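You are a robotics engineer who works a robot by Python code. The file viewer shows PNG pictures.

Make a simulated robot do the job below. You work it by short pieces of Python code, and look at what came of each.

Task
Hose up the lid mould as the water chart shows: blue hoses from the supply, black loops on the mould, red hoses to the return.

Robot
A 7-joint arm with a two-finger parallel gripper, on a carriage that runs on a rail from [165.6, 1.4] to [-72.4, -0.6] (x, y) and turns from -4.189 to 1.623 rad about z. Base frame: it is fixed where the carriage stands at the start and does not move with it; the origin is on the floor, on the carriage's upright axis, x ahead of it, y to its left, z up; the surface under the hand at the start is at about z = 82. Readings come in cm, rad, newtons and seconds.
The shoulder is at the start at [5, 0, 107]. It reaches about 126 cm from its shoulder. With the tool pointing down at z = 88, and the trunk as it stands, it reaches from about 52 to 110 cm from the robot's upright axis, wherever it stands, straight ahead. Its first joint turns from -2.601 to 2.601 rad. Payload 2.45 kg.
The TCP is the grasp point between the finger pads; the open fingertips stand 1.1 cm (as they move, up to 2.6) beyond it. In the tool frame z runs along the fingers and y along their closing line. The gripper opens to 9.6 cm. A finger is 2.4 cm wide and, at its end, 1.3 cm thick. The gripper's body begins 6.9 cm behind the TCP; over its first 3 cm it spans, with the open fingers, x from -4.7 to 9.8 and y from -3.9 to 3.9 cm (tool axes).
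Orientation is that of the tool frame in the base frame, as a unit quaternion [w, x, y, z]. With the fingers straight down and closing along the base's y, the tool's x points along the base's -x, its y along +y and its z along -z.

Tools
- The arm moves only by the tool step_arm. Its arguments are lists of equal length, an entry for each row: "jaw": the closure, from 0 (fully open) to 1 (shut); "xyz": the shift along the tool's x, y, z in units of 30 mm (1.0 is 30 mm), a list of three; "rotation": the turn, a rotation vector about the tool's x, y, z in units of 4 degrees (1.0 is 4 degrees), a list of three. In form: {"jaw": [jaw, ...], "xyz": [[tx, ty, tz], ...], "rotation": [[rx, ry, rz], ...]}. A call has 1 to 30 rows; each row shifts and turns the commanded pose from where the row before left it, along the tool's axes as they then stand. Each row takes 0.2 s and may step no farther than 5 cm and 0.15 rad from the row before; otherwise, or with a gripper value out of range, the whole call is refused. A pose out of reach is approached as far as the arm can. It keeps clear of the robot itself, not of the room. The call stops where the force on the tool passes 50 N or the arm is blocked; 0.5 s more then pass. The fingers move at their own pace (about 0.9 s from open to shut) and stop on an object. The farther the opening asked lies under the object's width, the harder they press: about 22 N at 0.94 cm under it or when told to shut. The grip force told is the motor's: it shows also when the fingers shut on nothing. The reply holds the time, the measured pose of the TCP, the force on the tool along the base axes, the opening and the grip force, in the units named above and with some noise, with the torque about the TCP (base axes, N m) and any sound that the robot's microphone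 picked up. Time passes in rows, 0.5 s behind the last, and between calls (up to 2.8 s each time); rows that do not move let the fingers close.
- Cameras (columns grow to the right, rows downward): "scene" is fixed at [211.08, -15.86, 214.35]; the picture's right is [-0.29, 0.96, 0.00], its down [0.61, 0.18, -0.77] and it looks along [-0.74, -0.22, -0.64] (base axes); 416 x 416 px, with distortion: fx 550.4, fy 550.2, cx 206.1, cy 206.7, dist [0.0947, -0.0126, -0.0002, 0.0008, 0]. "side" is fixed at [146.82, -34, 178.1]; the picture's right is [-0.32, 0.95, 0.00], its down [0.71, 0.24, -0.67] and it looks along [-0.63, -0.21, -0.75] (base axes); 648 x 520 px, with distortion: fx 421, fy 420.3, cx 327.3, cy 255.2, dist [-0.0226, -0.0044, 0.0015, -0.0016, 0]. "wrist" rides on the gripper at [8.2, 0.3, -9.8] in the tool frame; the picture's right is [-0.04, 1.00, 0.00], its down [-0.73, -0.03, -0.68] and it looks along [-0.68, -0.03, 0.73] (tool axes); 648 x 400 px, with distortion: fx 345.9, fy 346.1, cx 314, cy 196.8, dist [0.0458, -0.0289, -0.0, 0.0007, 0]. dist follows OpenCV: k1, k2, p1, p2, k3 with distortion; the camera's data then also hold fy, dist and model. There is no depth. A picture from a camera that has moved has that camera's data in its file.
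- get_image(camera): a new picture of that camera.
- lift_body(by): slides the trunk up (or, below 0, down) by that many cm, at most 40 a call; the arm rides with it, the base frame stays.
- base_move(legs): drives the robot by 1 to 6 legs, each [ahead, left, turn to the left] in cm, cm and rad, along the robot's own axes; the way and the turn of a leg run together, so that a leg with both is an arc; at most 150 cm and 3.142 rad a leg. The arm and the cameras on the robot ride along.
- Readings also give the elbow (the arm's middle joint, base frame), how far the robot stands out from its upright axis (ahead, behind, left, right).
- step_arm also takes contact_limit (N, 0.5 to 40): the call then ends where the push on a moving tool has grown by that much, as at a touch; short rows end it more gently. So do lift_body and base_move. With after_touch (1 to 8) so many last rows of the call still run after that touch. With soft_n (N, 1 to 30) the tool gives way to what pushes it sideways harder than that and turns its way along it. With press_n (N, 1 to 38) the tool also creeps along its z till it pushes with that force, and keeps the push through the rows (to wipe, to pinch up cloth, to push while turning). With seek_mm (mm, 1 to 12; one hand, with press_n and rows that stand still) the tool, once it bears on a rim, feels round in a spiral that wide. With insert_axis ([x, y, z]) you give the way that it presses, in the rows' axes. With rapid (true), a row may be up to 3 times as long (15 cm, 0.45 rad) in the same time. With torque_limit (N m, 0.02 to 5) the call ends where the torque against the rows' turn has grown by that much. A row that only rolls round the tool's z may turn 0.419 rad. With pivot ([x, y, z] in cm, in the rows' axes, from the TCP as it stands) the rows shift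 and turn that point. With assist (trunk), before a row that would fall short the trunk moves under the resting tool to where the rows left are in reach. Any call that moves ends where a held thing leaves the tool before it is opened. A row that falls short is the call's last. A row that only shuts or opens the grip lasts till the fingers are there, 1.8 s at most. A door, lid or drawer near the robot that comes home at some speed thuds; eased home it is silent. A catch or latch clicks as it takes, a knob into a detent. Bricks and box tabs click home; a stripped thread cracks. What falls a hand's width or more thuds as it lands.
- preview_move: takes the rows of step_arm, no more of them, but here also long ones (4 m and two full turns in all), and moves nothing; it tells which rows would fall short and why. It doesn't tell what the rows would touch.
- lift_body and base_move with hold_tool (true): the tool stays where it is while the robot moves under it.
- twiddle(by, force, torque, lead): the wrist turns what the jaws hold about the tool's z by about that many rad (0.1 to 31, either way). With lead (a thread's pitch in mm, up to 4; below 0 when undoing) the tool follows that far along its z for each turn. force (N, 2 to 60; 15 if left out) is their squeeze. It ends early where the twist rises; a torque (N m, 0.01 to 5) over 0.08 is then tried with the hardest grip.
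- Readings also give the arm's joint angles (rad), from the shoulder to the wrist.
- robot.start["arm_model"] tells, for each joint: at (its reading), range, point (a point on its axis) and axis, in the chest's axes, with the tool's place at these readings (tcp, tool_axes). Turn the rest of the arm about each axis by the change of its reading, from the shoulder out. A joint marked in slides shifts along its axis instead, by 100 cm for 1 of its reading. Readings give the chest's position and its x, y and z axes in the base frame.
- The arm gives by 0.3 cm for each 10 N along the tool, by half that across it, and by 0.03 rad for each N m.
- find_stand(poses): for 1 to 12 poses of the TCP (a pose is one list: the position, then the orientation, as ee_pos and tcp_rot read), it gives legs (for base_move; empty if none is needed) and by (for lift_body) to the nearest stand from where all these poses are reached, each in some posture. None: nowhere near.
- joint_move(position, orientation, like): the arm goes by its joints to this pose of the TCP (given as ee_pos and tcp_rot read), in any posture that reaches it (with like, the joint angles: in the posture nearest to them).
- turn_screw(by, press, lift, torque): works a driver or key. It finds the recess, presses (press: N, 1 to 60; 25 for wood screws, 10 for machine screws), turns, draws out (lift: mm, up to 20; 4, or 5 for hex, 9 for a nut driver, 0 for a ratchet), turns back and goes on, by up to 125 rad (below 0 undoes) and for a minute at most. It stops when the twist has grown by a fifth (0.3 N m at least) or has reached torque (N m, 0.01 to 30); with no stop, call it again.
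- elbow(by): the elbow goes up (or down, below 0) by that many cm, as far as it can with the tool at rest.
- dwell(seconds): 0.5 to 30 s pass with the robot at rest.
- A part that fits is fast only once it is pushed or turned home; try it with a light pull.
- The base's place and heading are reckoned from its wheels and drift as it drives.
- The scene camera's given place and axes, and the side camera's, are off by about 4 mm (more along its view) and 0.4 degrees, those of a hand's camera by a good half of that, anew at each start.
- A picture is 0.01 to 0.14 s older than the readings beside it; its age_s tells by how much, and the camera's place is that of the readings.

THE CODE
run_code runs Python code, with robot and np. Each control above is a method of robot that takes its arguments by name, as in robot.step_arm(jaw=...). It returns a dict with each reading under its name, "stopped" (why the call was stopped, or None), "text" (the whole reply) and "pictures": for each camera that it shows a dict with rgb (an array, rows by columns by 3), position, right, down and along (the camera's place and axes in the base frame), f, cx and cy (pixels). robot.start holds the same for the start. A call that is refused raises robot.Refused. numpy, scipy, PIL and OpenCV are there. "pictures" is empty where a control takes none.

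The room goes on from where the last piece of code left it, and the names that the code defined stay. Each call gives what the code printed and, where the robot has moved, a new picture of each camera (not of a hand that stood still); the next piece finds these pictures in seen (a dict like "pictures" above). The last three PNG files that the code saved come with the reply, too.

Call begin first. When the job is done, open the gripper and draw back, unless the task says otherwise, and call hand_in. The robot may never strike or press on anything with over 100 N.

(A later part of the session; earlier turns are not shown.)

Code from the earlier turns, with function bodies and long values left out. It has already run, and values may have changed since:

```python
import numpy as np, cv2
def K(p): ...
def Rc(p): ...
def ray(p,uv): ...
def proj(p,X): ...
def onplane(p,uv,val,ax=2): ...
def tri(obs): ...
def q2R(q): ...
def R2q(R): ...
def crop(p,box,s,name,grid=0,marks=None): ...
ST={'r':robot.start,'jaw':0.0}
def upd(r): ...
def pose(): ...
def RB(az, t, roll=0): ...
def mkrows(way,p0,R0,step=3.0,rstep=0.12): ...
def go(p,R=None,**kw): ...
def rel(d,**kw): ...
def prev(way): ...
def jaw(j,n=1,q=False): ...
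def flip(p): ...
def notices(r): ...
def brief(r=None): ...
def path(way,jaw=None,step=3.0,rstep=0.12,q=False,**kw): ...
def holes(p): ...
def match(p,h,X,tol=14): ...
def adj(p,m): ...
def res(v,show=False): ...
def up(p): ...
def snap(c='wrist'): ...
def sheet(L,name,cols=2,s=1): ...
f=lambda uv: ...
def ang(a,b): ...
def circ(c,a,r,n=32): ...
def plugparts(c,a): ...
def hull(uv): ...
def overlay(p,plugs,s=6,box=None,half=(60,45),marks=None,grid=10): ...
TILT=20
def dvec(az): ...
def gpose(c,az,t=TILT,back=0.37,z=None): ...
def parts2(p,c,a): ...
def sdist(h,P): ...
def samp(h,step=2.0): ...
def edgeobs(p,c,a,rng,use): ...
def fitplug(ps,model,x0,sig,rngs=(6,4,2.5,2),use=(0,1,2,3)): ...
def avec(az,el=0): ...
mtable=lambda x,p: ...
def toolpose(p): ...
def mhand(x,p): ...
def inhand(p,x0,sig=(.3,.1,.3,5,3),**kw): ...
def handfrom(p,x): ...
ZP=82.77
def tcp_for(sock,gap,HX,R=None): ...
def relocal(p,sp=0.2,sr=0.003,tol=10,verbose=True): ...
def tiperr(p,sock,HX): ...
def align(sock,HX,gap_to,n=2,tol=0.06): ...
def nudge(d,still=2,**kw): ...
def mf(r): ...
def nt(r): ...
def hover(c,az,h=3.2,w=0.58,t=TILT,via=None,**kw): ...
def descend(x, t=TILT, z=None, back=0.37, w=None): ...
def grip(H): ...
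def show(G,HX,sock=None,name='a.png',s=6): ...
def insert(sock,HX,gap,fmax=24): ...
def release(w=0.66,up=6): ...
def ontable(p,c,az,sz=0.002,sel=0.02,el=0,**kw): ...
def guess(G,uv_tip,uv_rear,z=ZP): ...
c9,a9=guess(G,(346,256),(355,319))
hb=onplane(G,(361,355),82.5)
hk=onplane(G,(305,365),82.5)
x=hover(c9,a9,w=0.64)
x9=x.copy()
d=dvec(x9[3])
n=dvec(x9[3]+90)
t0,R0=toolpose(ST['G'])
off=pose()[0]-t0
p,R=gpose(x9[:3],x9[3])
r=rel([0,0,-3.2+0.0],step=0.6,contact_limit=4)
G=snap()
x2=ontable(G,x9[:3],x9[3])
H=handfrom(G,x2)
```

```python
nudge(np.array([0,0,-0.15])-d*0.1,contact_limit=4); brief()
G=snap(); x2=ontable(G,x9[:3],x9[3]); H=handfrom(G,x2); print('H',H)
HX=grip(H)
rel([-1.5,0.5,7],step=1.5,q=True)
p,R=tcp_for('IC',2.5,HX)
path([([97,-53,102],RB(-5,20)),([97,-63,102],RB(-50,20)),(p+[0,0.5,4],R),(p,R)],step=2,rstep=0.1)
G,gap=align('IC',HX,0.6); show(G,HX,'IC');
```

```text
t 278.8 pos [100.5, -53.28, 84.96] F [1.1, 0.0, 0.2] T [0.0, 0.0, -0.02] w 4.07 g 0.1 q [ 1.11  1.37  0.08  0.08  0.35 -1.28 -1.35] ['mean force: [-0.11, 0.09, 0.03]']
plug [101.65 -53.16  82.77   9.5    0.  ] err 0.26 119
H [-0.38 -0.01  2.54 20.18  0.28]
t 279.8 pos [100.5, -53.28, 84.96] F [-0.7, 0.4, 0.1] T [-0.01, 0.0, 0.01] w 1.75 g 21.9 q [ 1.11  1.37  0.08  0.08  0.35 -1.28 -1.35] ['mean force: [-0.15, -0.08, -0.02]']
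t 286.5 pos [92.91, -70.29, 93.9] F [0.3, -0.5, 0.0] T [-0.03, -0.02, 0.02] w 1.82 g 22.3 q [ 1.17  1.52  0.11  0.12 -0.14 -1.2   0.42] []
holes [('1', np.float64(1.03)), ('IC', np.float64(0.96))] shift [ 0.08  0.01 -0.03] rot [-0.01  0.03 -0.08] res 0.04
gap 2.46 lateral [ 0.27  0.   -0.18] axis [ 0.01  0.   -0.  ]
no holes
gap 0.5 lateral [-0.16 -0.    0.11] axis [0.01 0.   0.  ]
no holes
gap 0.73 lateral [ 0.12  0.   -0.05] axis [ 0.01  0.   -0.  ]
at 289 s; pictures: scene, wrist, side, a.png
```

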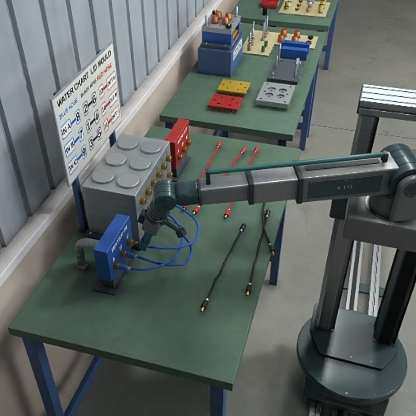

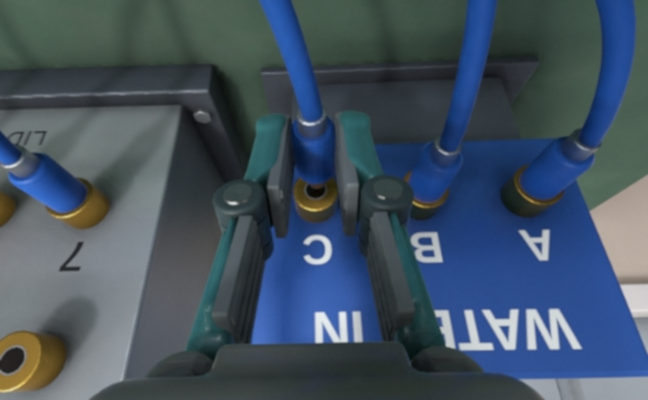

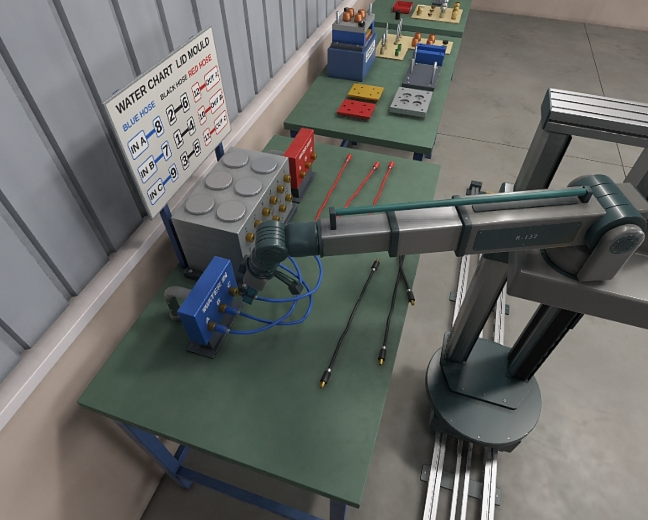

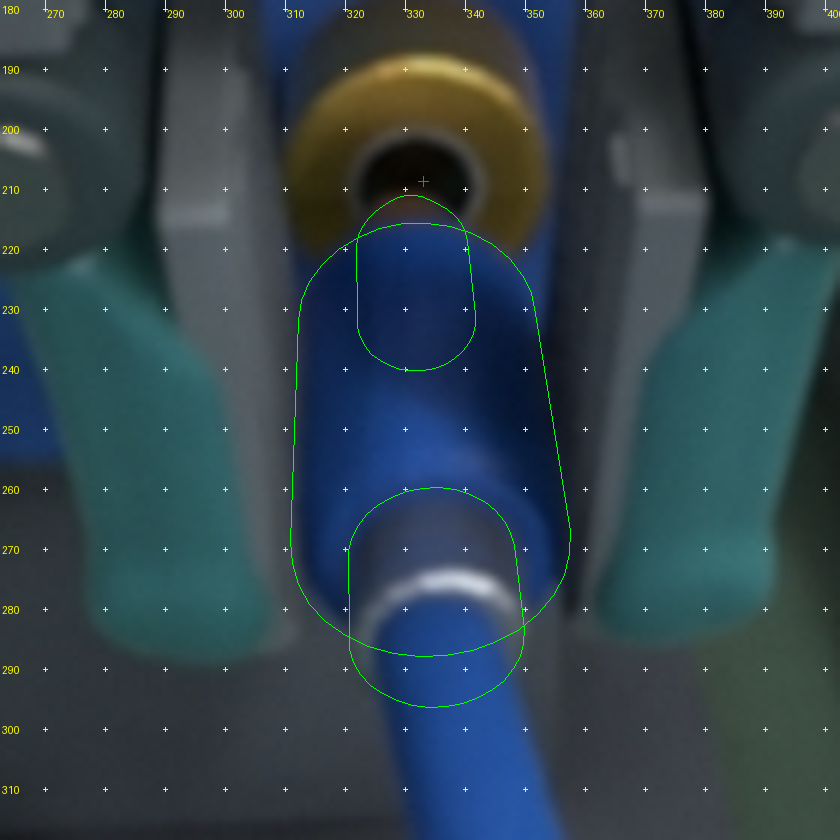

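```python
nudge([-0.07,0,0.0])
ok=insert('IC',HX,0.65); print(ok)
if ok:
    release()
    path([([90,-66,105],None),([80,-62,110],RB(-90,15))],jaw=0.0)
    G=snap(); crop(G,(0,0,648,400),2,'a.png',grid=50)
```

```text
['heard: snap']
-0.45:[-0.2, 0.5, -0.1] -0.25:[0.1, 0.4, 0.1] -0.05:[-0.4, 0.2, -0.3] 0.15:[-0.0, 0.2, 0.1] 0.35:[-0.7, 1.0, 0.3] 0.55:[-2.3, 2.7, 0.1] 0.58:[-1.9, 2.8, 0.2] 0.73:[0.9, 4.6, 1.2] 0.93:[0.8, 4.7, 1.0] 1.13:[0.0, 6.1, 0.2] 1.33:[-0.4, 8.4, -0.3] 1.53:[0.5, 11.3, -0.5] 1.73:[-0.5, 14.9, -1.1] 1.93:[-0.3, 12.8, -1.1]
no holes
gap -1.35 lateral [-0.05 -0.   -0.04] axis [0.01 0.   0.01]
pull 6.5 []
True
t 310.3 pos [92.6, -71.91, 99.88] F [-0.2, 0.5, -1.2] T [-0.03, -0.02, -0.01] w 3.28 g 0.0 q [ 1.18  1.6   0.12  0.12 -0.14 -1.27  0.4 ] []
t 312.2 pos [79.98, -61.91, 109.81] F [0.0, -0.1, 1.4] T [0.02, 0.0, 0.06] w 9.59 g 0.1 q [ 1.32  1.79  0.07  0.07 -0.06 -1.54  0.25] []
at 312 s; pictures: scene, wrist, side, a.png
```

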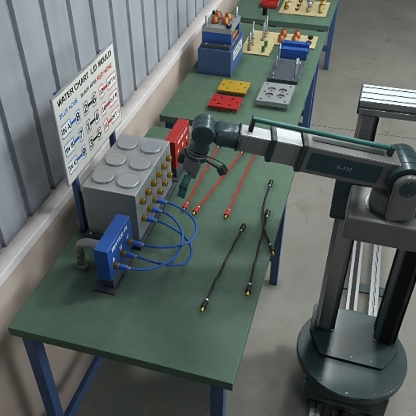

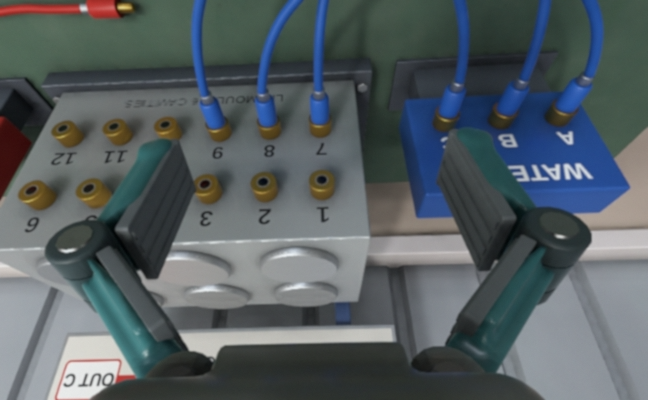

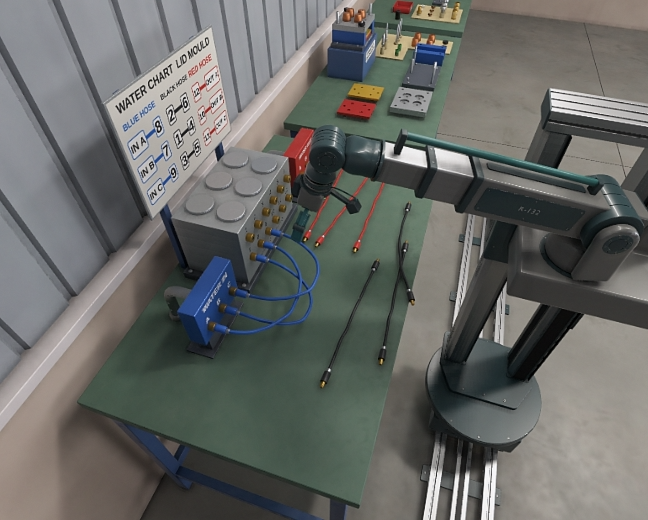

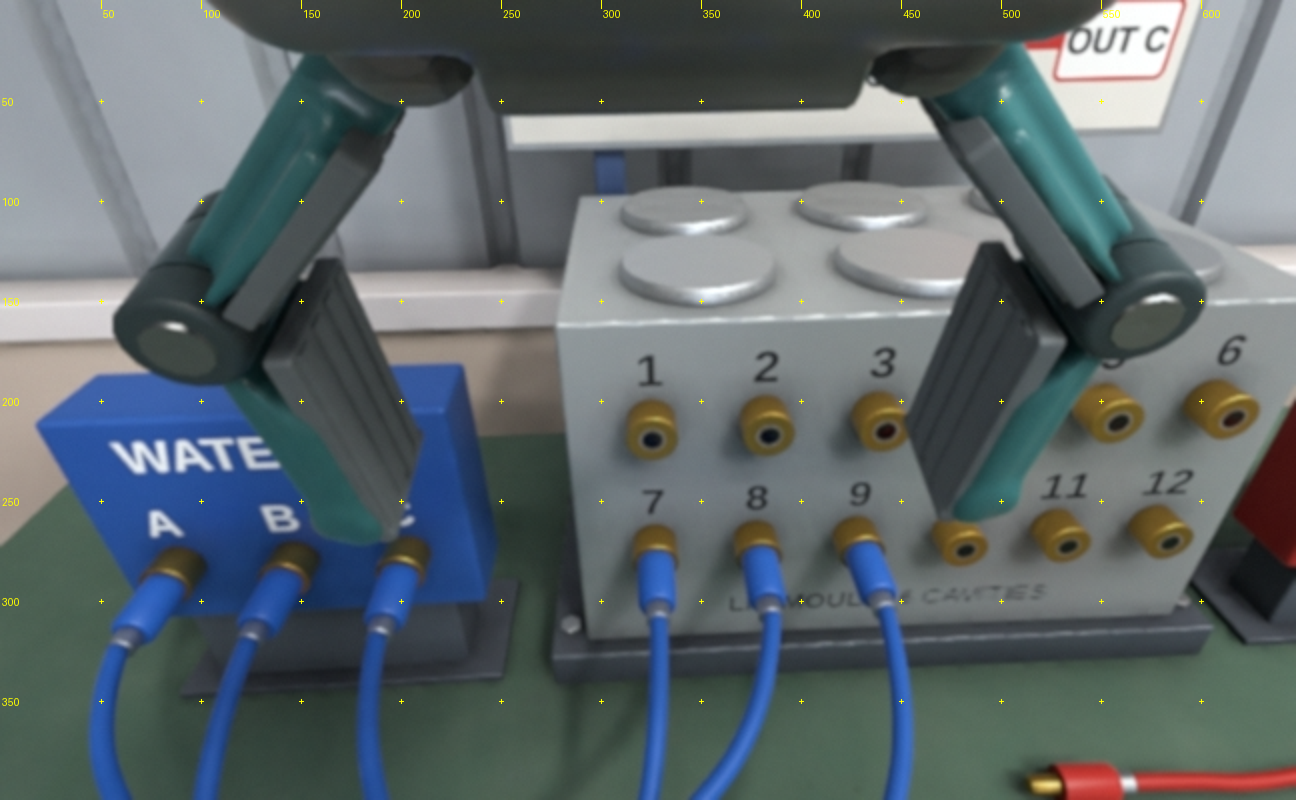

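```python
path([([62,-62,106],RB(-60,5)),([55,-61,98],RB(0,-8))],jaw=0.0)
G=snap(); crop(G,(0,0,648,400),2,'a.png',grid=50)
```

```text
t 315.8 pos [54.98, -61.08, 97.88] F [-0.8, -0.3, -1.0] T [0.02, -0.01, 0.0] w 9.59 g 0.1 q [ 1.7   1.6   0.08  0.08 -0.14 -1.58 -1.7 ] []
at 316 s; pictures: scene, wrist, side, a.png
```

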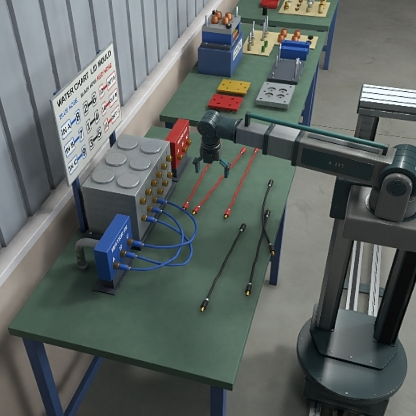

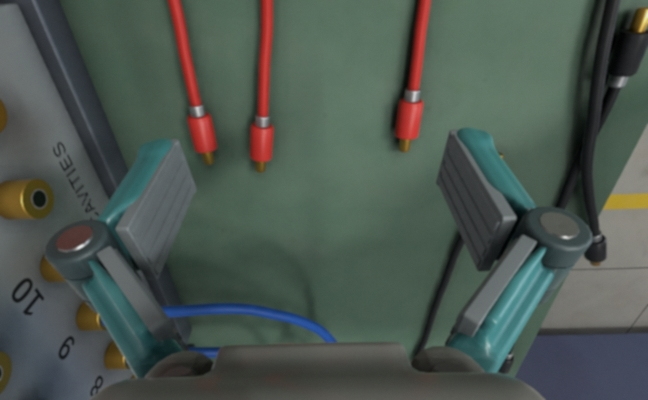

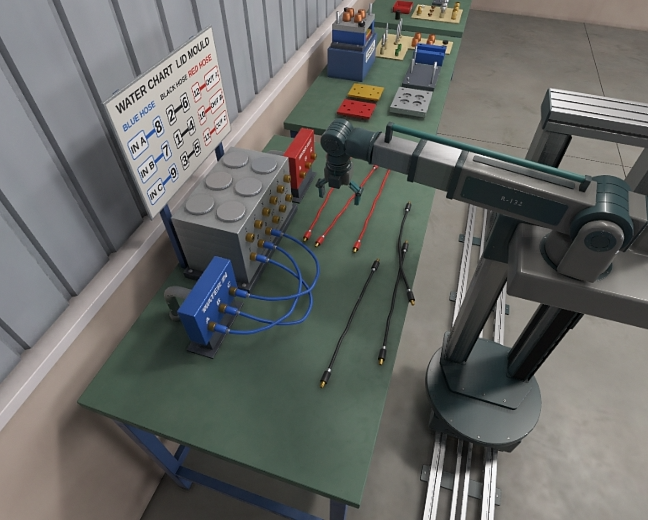

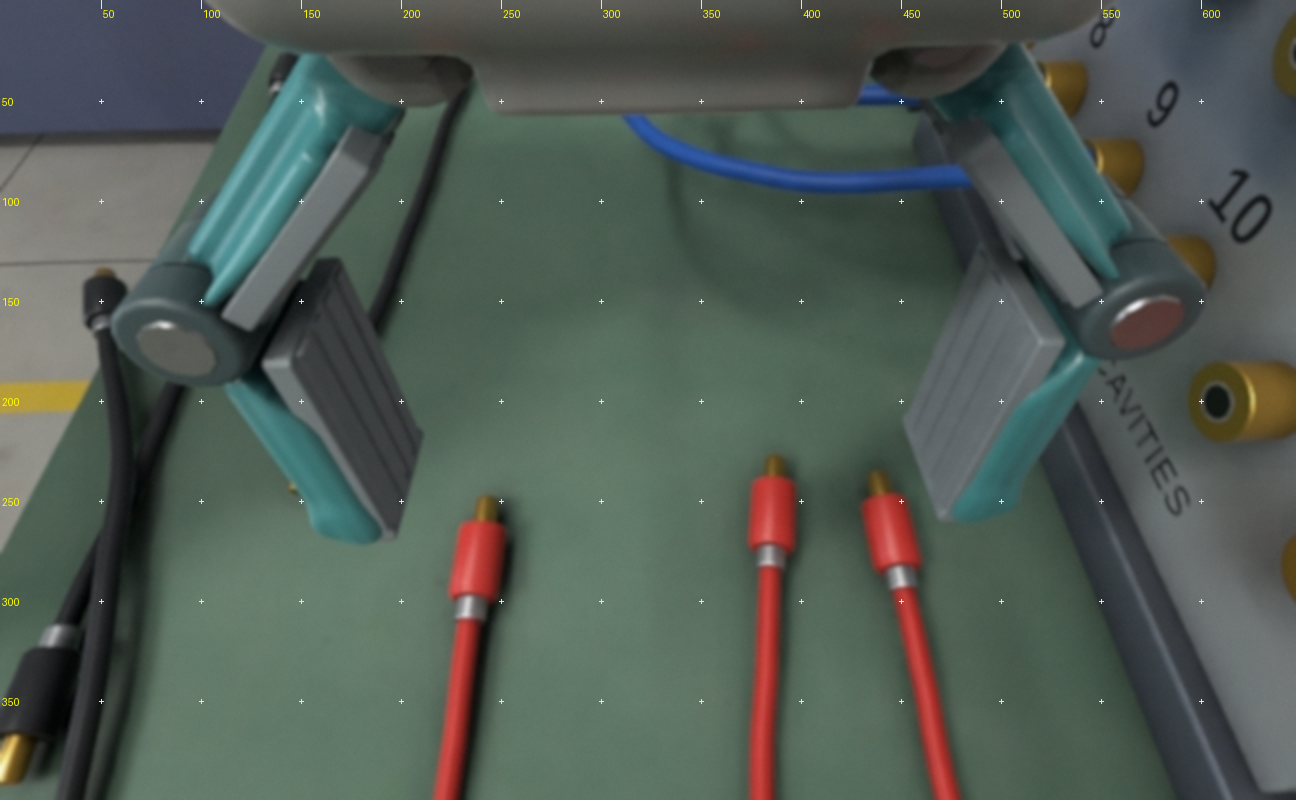

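```python
cr1,ar1=guess(G,(438,235),(451,293)); cr2,ar2=guess(G,(387,228),(384,284)); cr3,ar3=guess(G,(244,248),(233,309))
x=hover(cr2,ar2,w=0.62)
```

```text
guess [ 59.76 -70.09  82.77] -0.9 len 5.02
guess [ 60.61 -65.44  82.77] -9.8 len 5.05
guess [ 59.1  -53.79  82.77] -2.7 len 5.0
t 318.4 pos [59.67, -65.23, 88.07] F [0.8, -0.2, 0.3] T [-0.04, 0.0, -0.01] w 3.69 g 0.1 q [ 1.78  1.43  0.1   0.1   0.35 -1.45 -1.65] []
plug [ 60.4  -65.49  82.77  -9.46  -0.  ] err 0.51 152
at 318 s; pictures: scene, wrist, side, a.png
```

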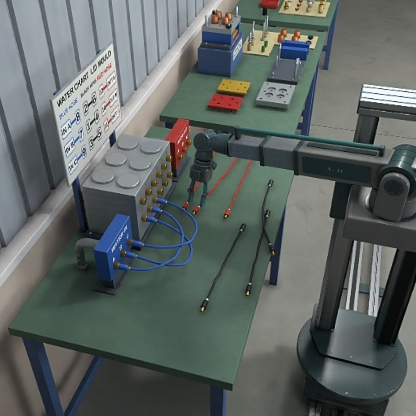

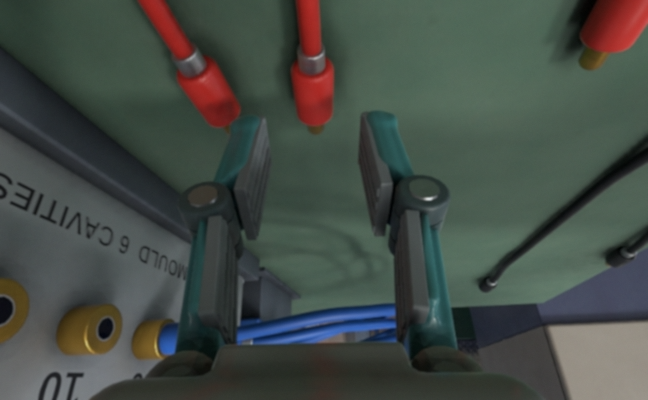

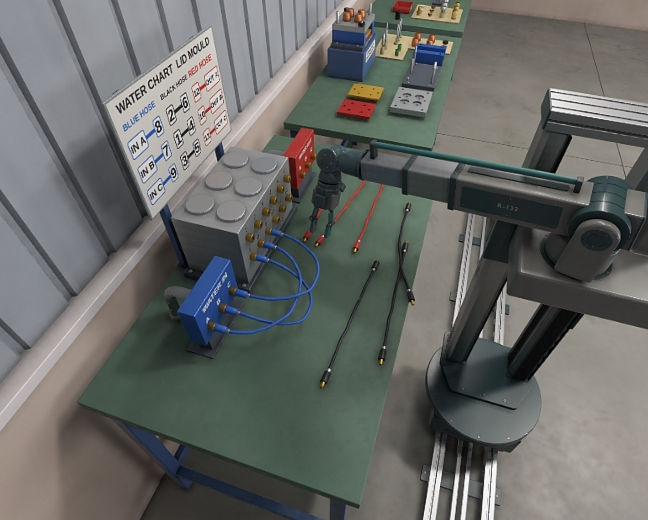

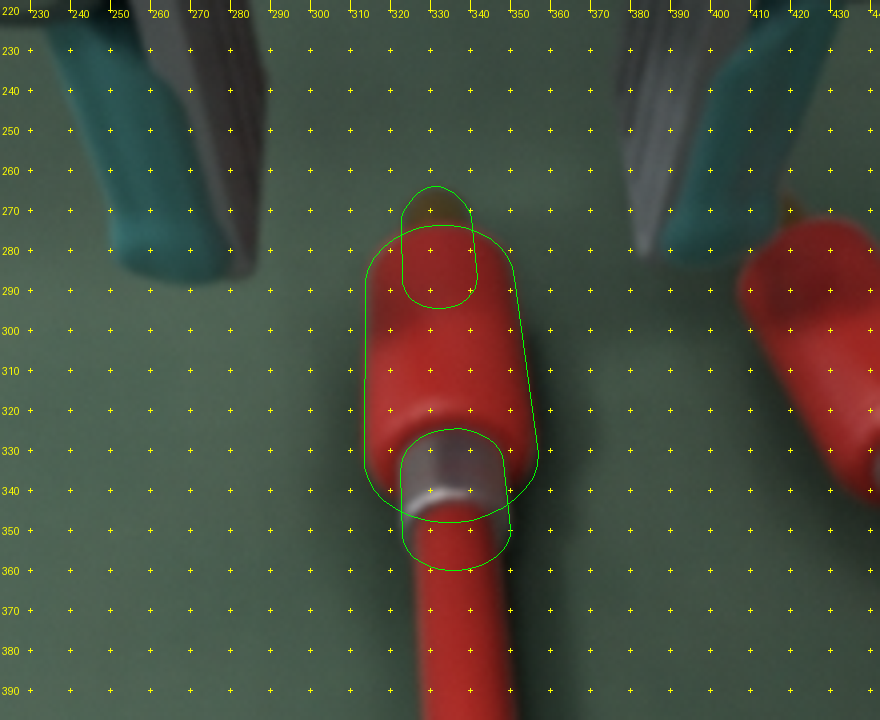

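```python
HX=grip(descend(x))
rel([0,0,3],step=1.5,q=True)
p,R=gpose([64.5,-57.5,ZP],0)
go(p+[0,0,3],R,step=1.5,q=True)
r=rel([0,0,-3.05],step=0.5,contact_limit=3)
jaw(0.64); rel([0,0,5],step=1.5,q=True)
x=hover(cr1,ar1,w=0.62)
```

```text
t 320.5 pos [59.15, -65.27, 85.26] F [0.3, -0.2, 0.5] T [-0.04, 0.0, 0.04] w 3.69 g 0.1 q [ 1.78  1.39  0.1   0.1   0.36 -1.41 -1.68] []
plug [ 60.59 -65.48  82.77  -9.11   0.  ] err 0.28 117
H [-0.48  0.12  2.73 20.19  0.29]
t 321.2 pos [59.25, -65.2, 85.11] F [-0.5, -0.6, 0.9] T [-0.05, 0.01, 0.02] w 1.75 g 21.9 q [ 1.78  1.39  0.1   0.1   0.36 -1.41 -1.68] ['mean force: [-0.25, 0.04, 0.4]']
t 325.9 pos [63.6, -57.46, 85.22] F [0.7, 0.1, 1.7] T [0.02, 0.0, -0.01] w 1.75 g 22.7 q [ 1.74  1.36  0.07  0.07  0.35 -1.44 -1.79] ["stopped in row 7: the force on the tool changed by as much as was asked; the commanded pose now lies on the row's line, as far along as the tool got"]
t 326.6 pos [63.59, -57.45, 85.22] F [0.8, 0.2, -0.4] T [-0.02, 0.02, 0.02] w 3.51 g 0.0 q [ 1.74  1.36  0.07  0.07  0.35 -1.44 -1.79] ['mean force: [0.29, 0.21, 0.17]']
t 330.4 pos [58.46, -69.95, 88.18] F [-0.8, -0.2, 0.6] T [0.01, -0.01, -0.01] w 3.68 g 0.1 q [ 1.78  1.44  0.13  0.13  0.35 -1.52 -1.78] []
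plug [ 59.58 -69.97  82.77  -0.63   0.  ] err 0.41 147
at 330 s; pictures: scene, wrist, side, a.png
```

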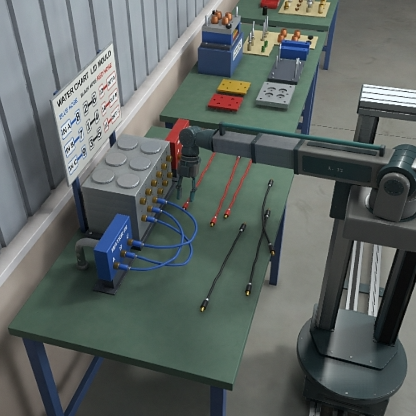

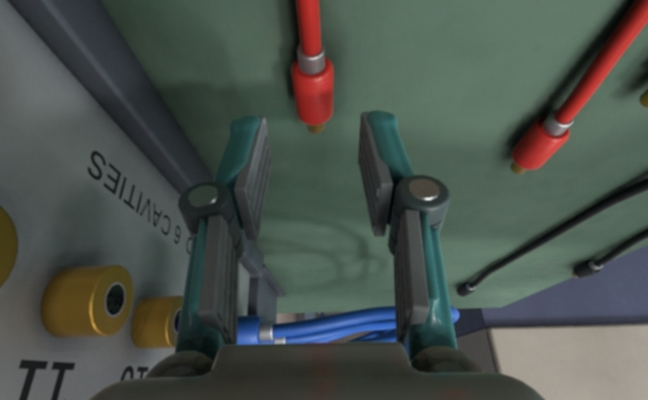

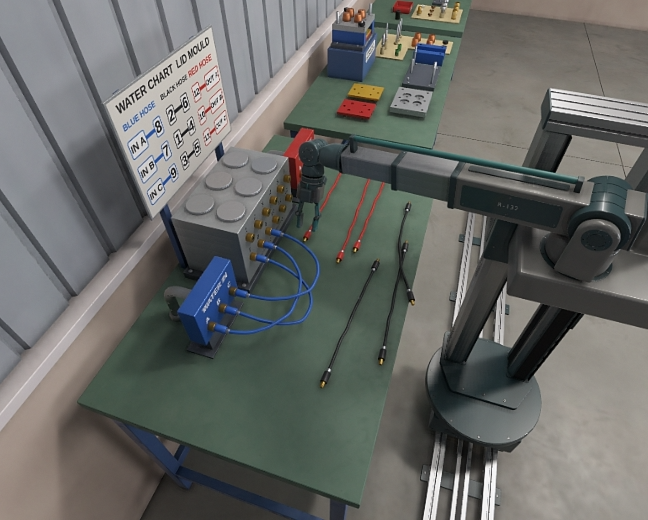

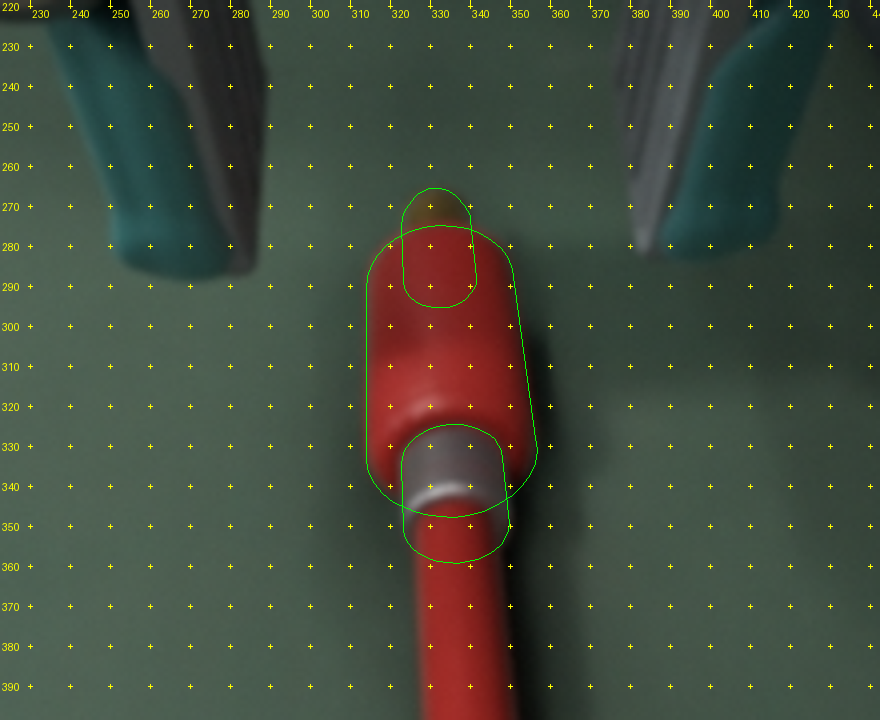

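```python
def descend(x,t=TILT,back=0.37,w=None,el=0,use=(0,1,2,3)):
    t0,R0=toolpose(ST['G']); p,R=gpose(x[:3],x[3],t,back); p[2]-=0.06
    off=pose()[0]-t0
    go([p[0]+off[0],p[1]+off[1],pose()[0][2]],R,step=1,q=True,jaw=w)
    r=rel([0,0,p[2]-t0[2]],step=0.6,contact_limit=4)
    if r['stopped']: nudge([0,0,0.15])
    for k in range(2):
        G=snap(); ST['G']=G
        x2=ontable(G,x[:3],x[3],use=use); H=handfrom(G,x2); tt,Rt=toolpose(G)
        drop=tt[2]-x2[2]; fwd=(x2[:3]-tt)@dvec(x2[3]); side=(x2[:3]-tt)@dvec(x2[3]+90)
        print('H',H,'drop',round(drop,2),'fwd',round(fwd,2),'side',round(side,2))
        want=back+2.1*np.tan(np.radians(t))
        if k or r['stopped'] or (drop<2.25 and abs(fwd-want)<0.25 and abs(side)<0.3): break
        r=nudge(np.array([0,0,min(0,2.15-drop)])+dvec(x2[3])*(fwd-want)+dvec(x2[3]+90)*side,contact_limit=3)
        if r['stopped']: print('touch'); nudge([0,0,0.15])
    overlay(G,[mtable(x2,0)],s=4,half=(110,90)).save('b.png')
    return H
HX=grip(descend(x))
rel([0,2,5],step=1.5,q=True)
p,R=tcp_for('12',2.5,HX)
path([([58,-66,93],RB(-40,20)),(p,R)],step=2,rstep=0.1)
G,gap=align('12',HX,0.6); show(G,HX,'12');
```

```text
t 332.9 pos [58.58, -69.94, 84.93] F [-0.5, 0.3, -0.8] T [0.01, -0.05, -0.02] w 3.68 g 0.1 q [ 1.78  1.4   0.13  0.13  0.35 -1.48 -1.81] []
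plug [ 59.4  -70.02  82.77  -0.12   0.  ] err 0.53 123
H [-0.21 -0.05  2.21 20.2   0.5 ] drop 2.0 fwd 0.96 side -0.05
t 333.6 pos [58.58, -69.93, 84.95] F [0.7, 0.3, 1.5] T [-0.03, -0.01, -0.04] w 1.76 g 21.5 q [ 1.78  1.4   0.13  0.13  0.35 -1.47 -1.81] ['mean force: [0.26, -0.24, 0.41]']
t 338.5 pos [54.24, -70.57, 93.77] F [-0.1, 0.2, -0.2] T [-0.01, 0.0, 0.06] w 1.76 g 22.1 q [ 1.75  1.52  0.09  0.09  0.06 -1.17 -0.21] []
holes [('4', np.float64(1.04)), ('10', np.float64(0.98)), ('12', np.float64(0.94)), ('OA', np.float64(0.93))] shift [ 0.07  0.09 -0.01] rot [ 0.05 -0.04  0.05] res 0.11
gap 2.57 lateral [ 0.02  0.   -0.07] axis [ 0.01  0.   -0.  ]
gap 0.65 lateral [-0.07 -0.   -0.02] axis [ 0.01  0.   -0.  ]
gap 0.56 lateral [-0.05 -0.    0.06] axis [ 0.01  0.   -0.01]
at 341 s; pictures: scene, wrist, side, b.png, a.png
```

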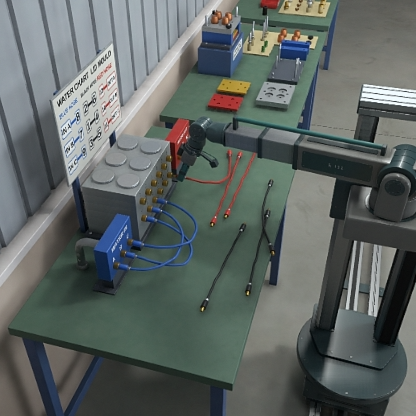

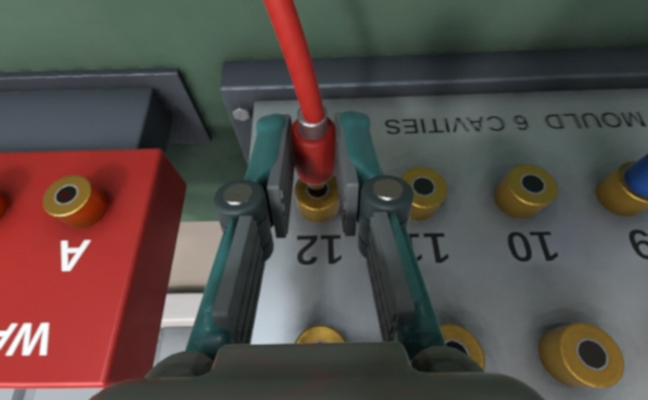

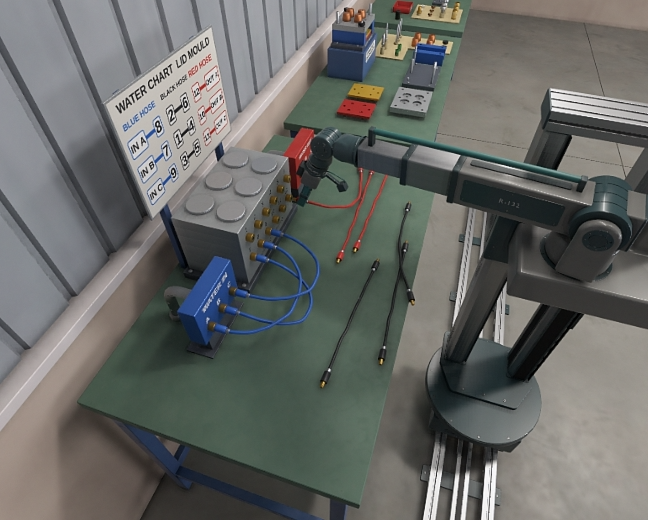

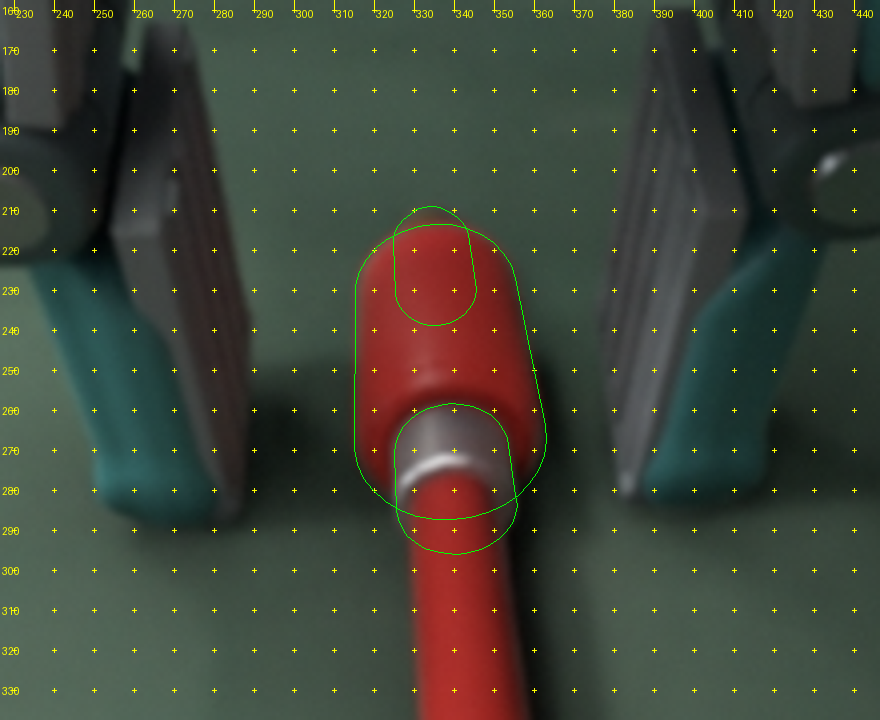

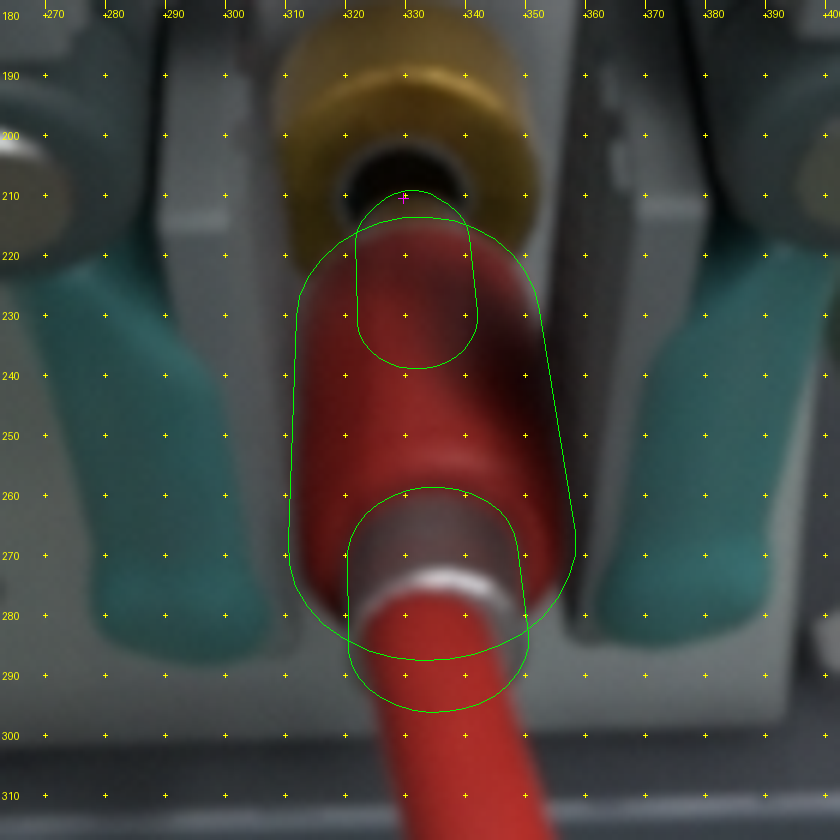

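```python
nudge([0.04,0,0])
ok=insert('12',HX,gap); print(ok)
if ok:
    release()
    x=hover([64.7,-57.5,ZP],0,w=0.64,via=[([57,-65,102],None),([62,-59,99],RB(-30,20))])
```

```text
['heard: snap']
-0.36:[-0.3, -0.1, -0.1] -0.16:[-0.1, 0.0, 0.3] 0.04:[-0.3, 0.0, -0.0] 0.24:[-0.4, 2.1, 1.6] 0.39:[-1.2, 3.4, 0.9] 0.54:[-0.2, 5.5, 0.2] 0.69:[0.8, 4.3, -0.1] 0.89:[0.2, 6.7, 0.2] 1.09:[1.0, 8.9, -0.2] 1.29:[0.6, 12.1, 1.9] 1.49:[-0.1, 14.8, 0.0] 1.69:[-0.3, 12.9, -0.7]
gap -1.3 lateral [0.   0.   0.13] axis [ 0.01  0.   -0.  ]
pull 5.2 []
True
t 360.3 pos [54.34, -72.32, 99.45] F [-0.2, 0.3, 0.6] T [-0.02, -0.03, 0.01] w 3.26 g 0.0 q [ 1.74  1.6   0.1   0.1   0.06 -1.26 -0.19] []
t 365.3 pos [63.69, -57.39, 88.42] F [0.3, -0.2, -0.6] T [-0.01, -0.01, 0.0] w 3.48 g 0.1 q [ 1.73  1.42  0.07  0.07  0.34 -1.48 -1.77] []
plug [ 64.77 -57.42  82.77   0.3    0.  ] err 0.42 149
at 365 s; pictures: scene, wrist, side, a.png
```

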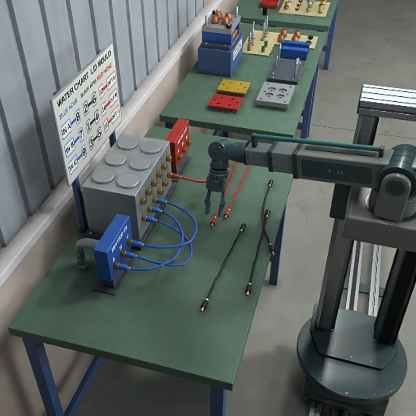

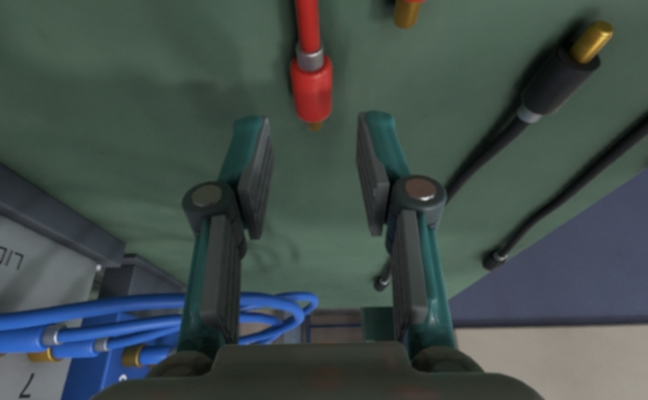

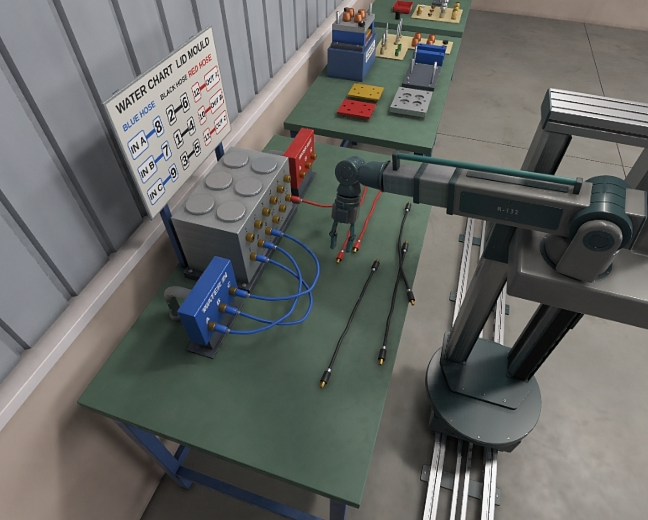

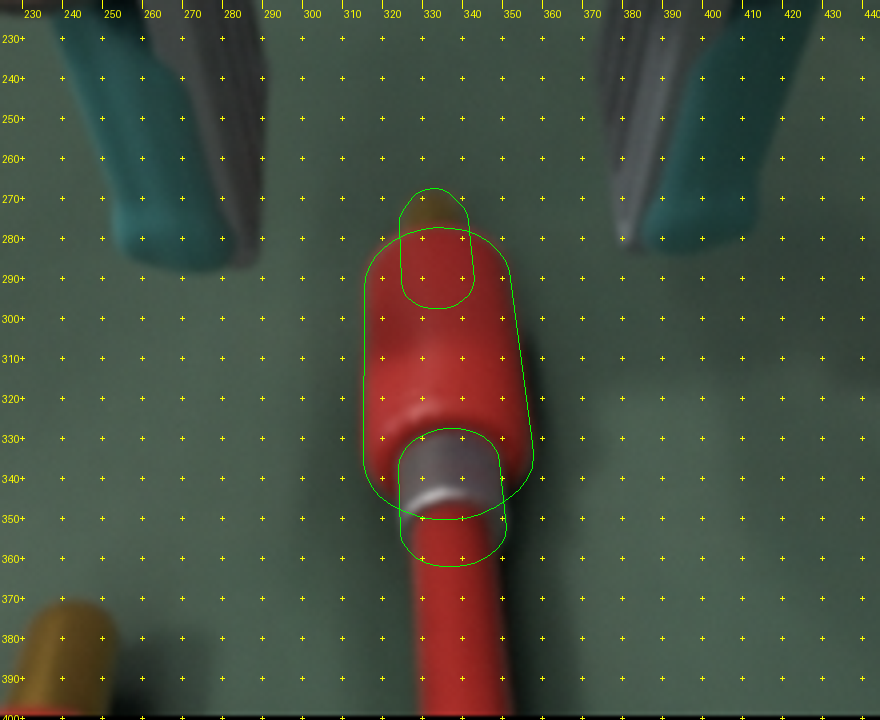

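```python
HX=grip(descend(x))
rel([0,0,5],step=1.5,q=True)
p,R=tcp_for('11',2.5,HX)
path([([63,-62,94],RB(-45,20)),(p,R)],step=2,rstep=0.1)
G,gap=align('11',HX,0.6); show(G,HX,'11');
```

```text
t 367.7 pos [63.59, -57.36, 84.69] F [0.4, 0.0, 0.8] T [0.04, 0.02, -0.02] w 3.48 g 0.1 q [ 1.73  1.36  0.07  0.07  0.35 -1.43 -1.79] []
plug [ 64.89 -57.48  82.77   0.31   0.  ] err 0.29 118
H [-0.49  0.04  2.44 19.97  0.4 ] drop 2.13 fwd 1.29 side 0.04
t 368.5 pos [63.58, -57.36, 84.72] F [0.2, -1.7, 1.2] T [-0.02, -0.02, 0.0] w 1.76 g 21.6 q [ 1.73  1.36  0.07  0.07  0.35 -1.43 -1.79] ['mean force: [0.31, -0.5, 1.18]']
t 373.4 pos [59.36, -70.18, 93.96] F [-0.2, -0.7, -0.8] T [0.01, 0.03, 0.06] w 1.8 g 22.4 q [ 1.67  1.52  0.09  0.09  0.04 -1.17 -0.12] []
holes [('3', np.float64(1.05)), ('11', np.float64(0.93))] shift [ 0.05  0.01 -0.05] rot [0.   0.   0.04] res 0.02
gap 2.52 lateral [-0.07 -0.   -0.1 ] axis [ 0.  0. -0.]
gap 0.7 lateral [-0.01 -0.   -0.05] axis [0.01 0.   0.  ]
at 375 s; pictures: scene, wrist, side, b.png, a.png
```

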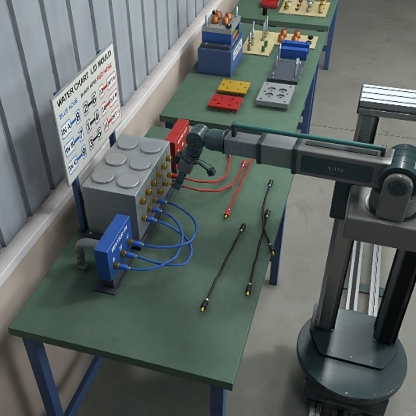

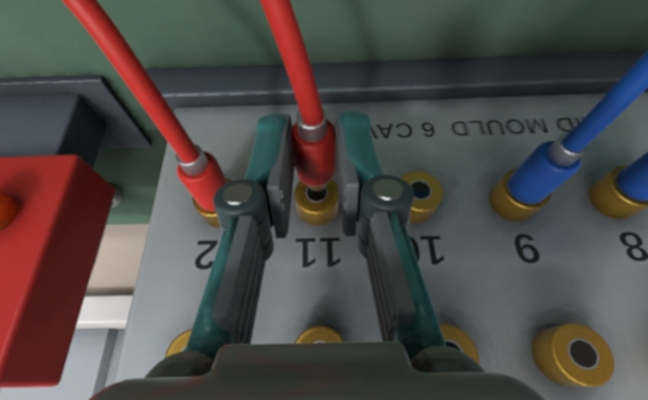

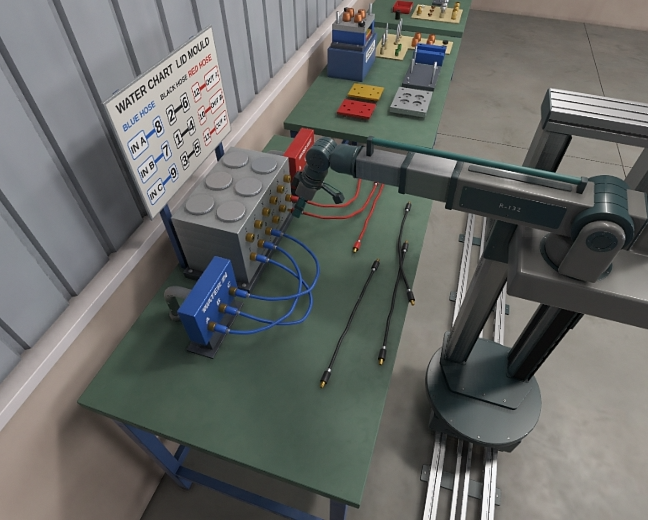

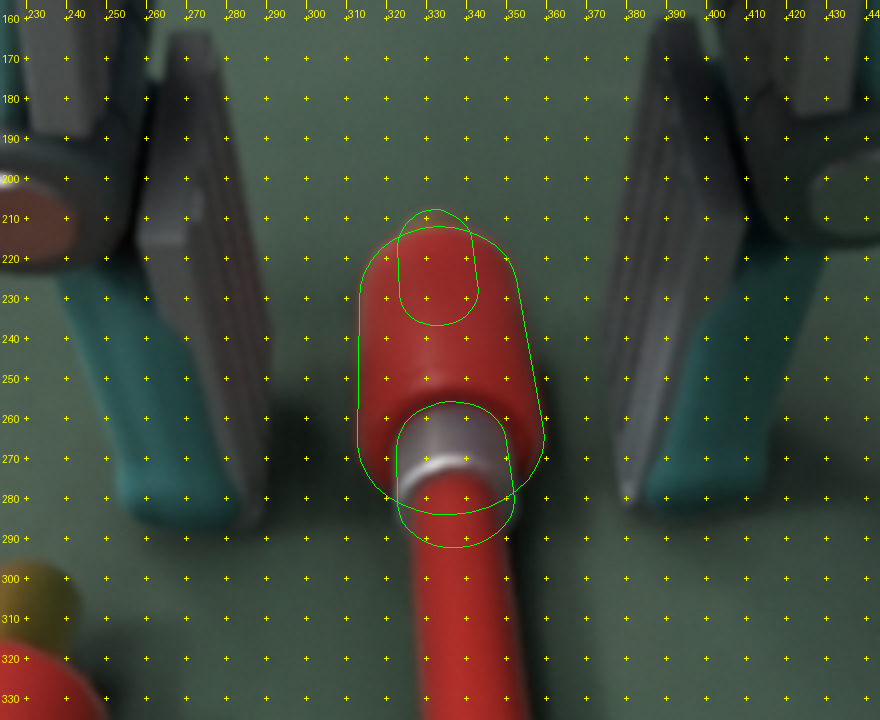

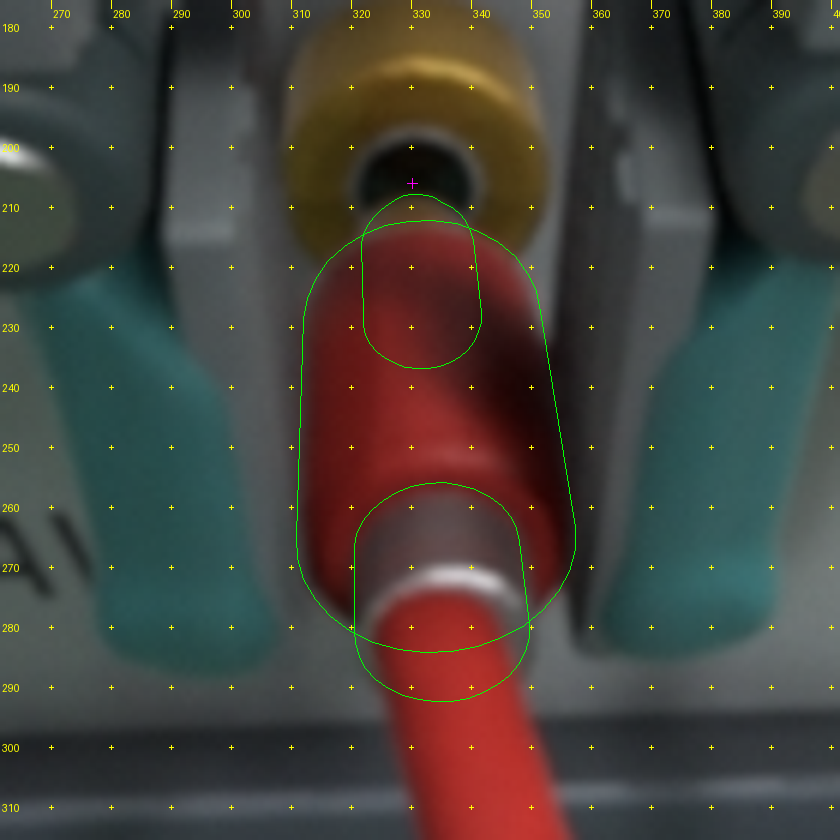

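```python
nudge([0,0,0.05])
ok=insert('11',HX,gap); print(ok)
if ok:
    release()
    x=hover(cr3,ar3,w=0.64,via=[([60,-65,102],None),([59,-56,99],RB(-30,20))])
```

```text
['heard: snap']
-0.50:[0.2, 0.3, -0.1] -0.30:[0.0, 0.4, -0.6] -0.10:[0.1, 0.4, 0.0] 0.10:[-0.2, 0.4, -0.2] 0.30:[-0.1, 0.1, -0.6] 0.50:[-0.6, 1.5, -1.8] 0.65:[-1.2, 3.8, -1.1] 0.85:[-0.4, 6.5, -2.5] 1.05:[-0.1, 5.2, -0.8] 1.25:[-0.1, 7.2, 1.0] 1.45:[-1.5, 10.6, -0.7] 1.65:[-0.3, 13.6, 0.4] 1.85:[-0.4, 16.0, 0.2] 2.05:[0.5, 13.7, 0.5]
gap -1.56 lateral [-0.02 -0.   -0.01] axis [0.01 0.   0.  ]
pull 4.4 []
True
t 396.1 pos [59.23, -72.22, 99.65] F [-0.2, -1.0, -0.3] T [0.03, 0.01, 0.01] w 3.3 g 0.0 q [ 1.67  1.6   0.1   0.1   0.05 -1.26 -0.12] []
t 400.8 pos [57.87, -53.72, 88.04] F [1.4, -0.6, 0.4] T [-0.02, 0.03, 0.01] w 3.47 g 0.1 q [ 1.85  1.4   0.05  0.05  0.34 -1.5  -1.84] []
plug [ 59.01 -53.78  82.77  -1.12  -0.  ] err 0.38 145
at 401 s; pictures: scene, wrist, side, a.png
```

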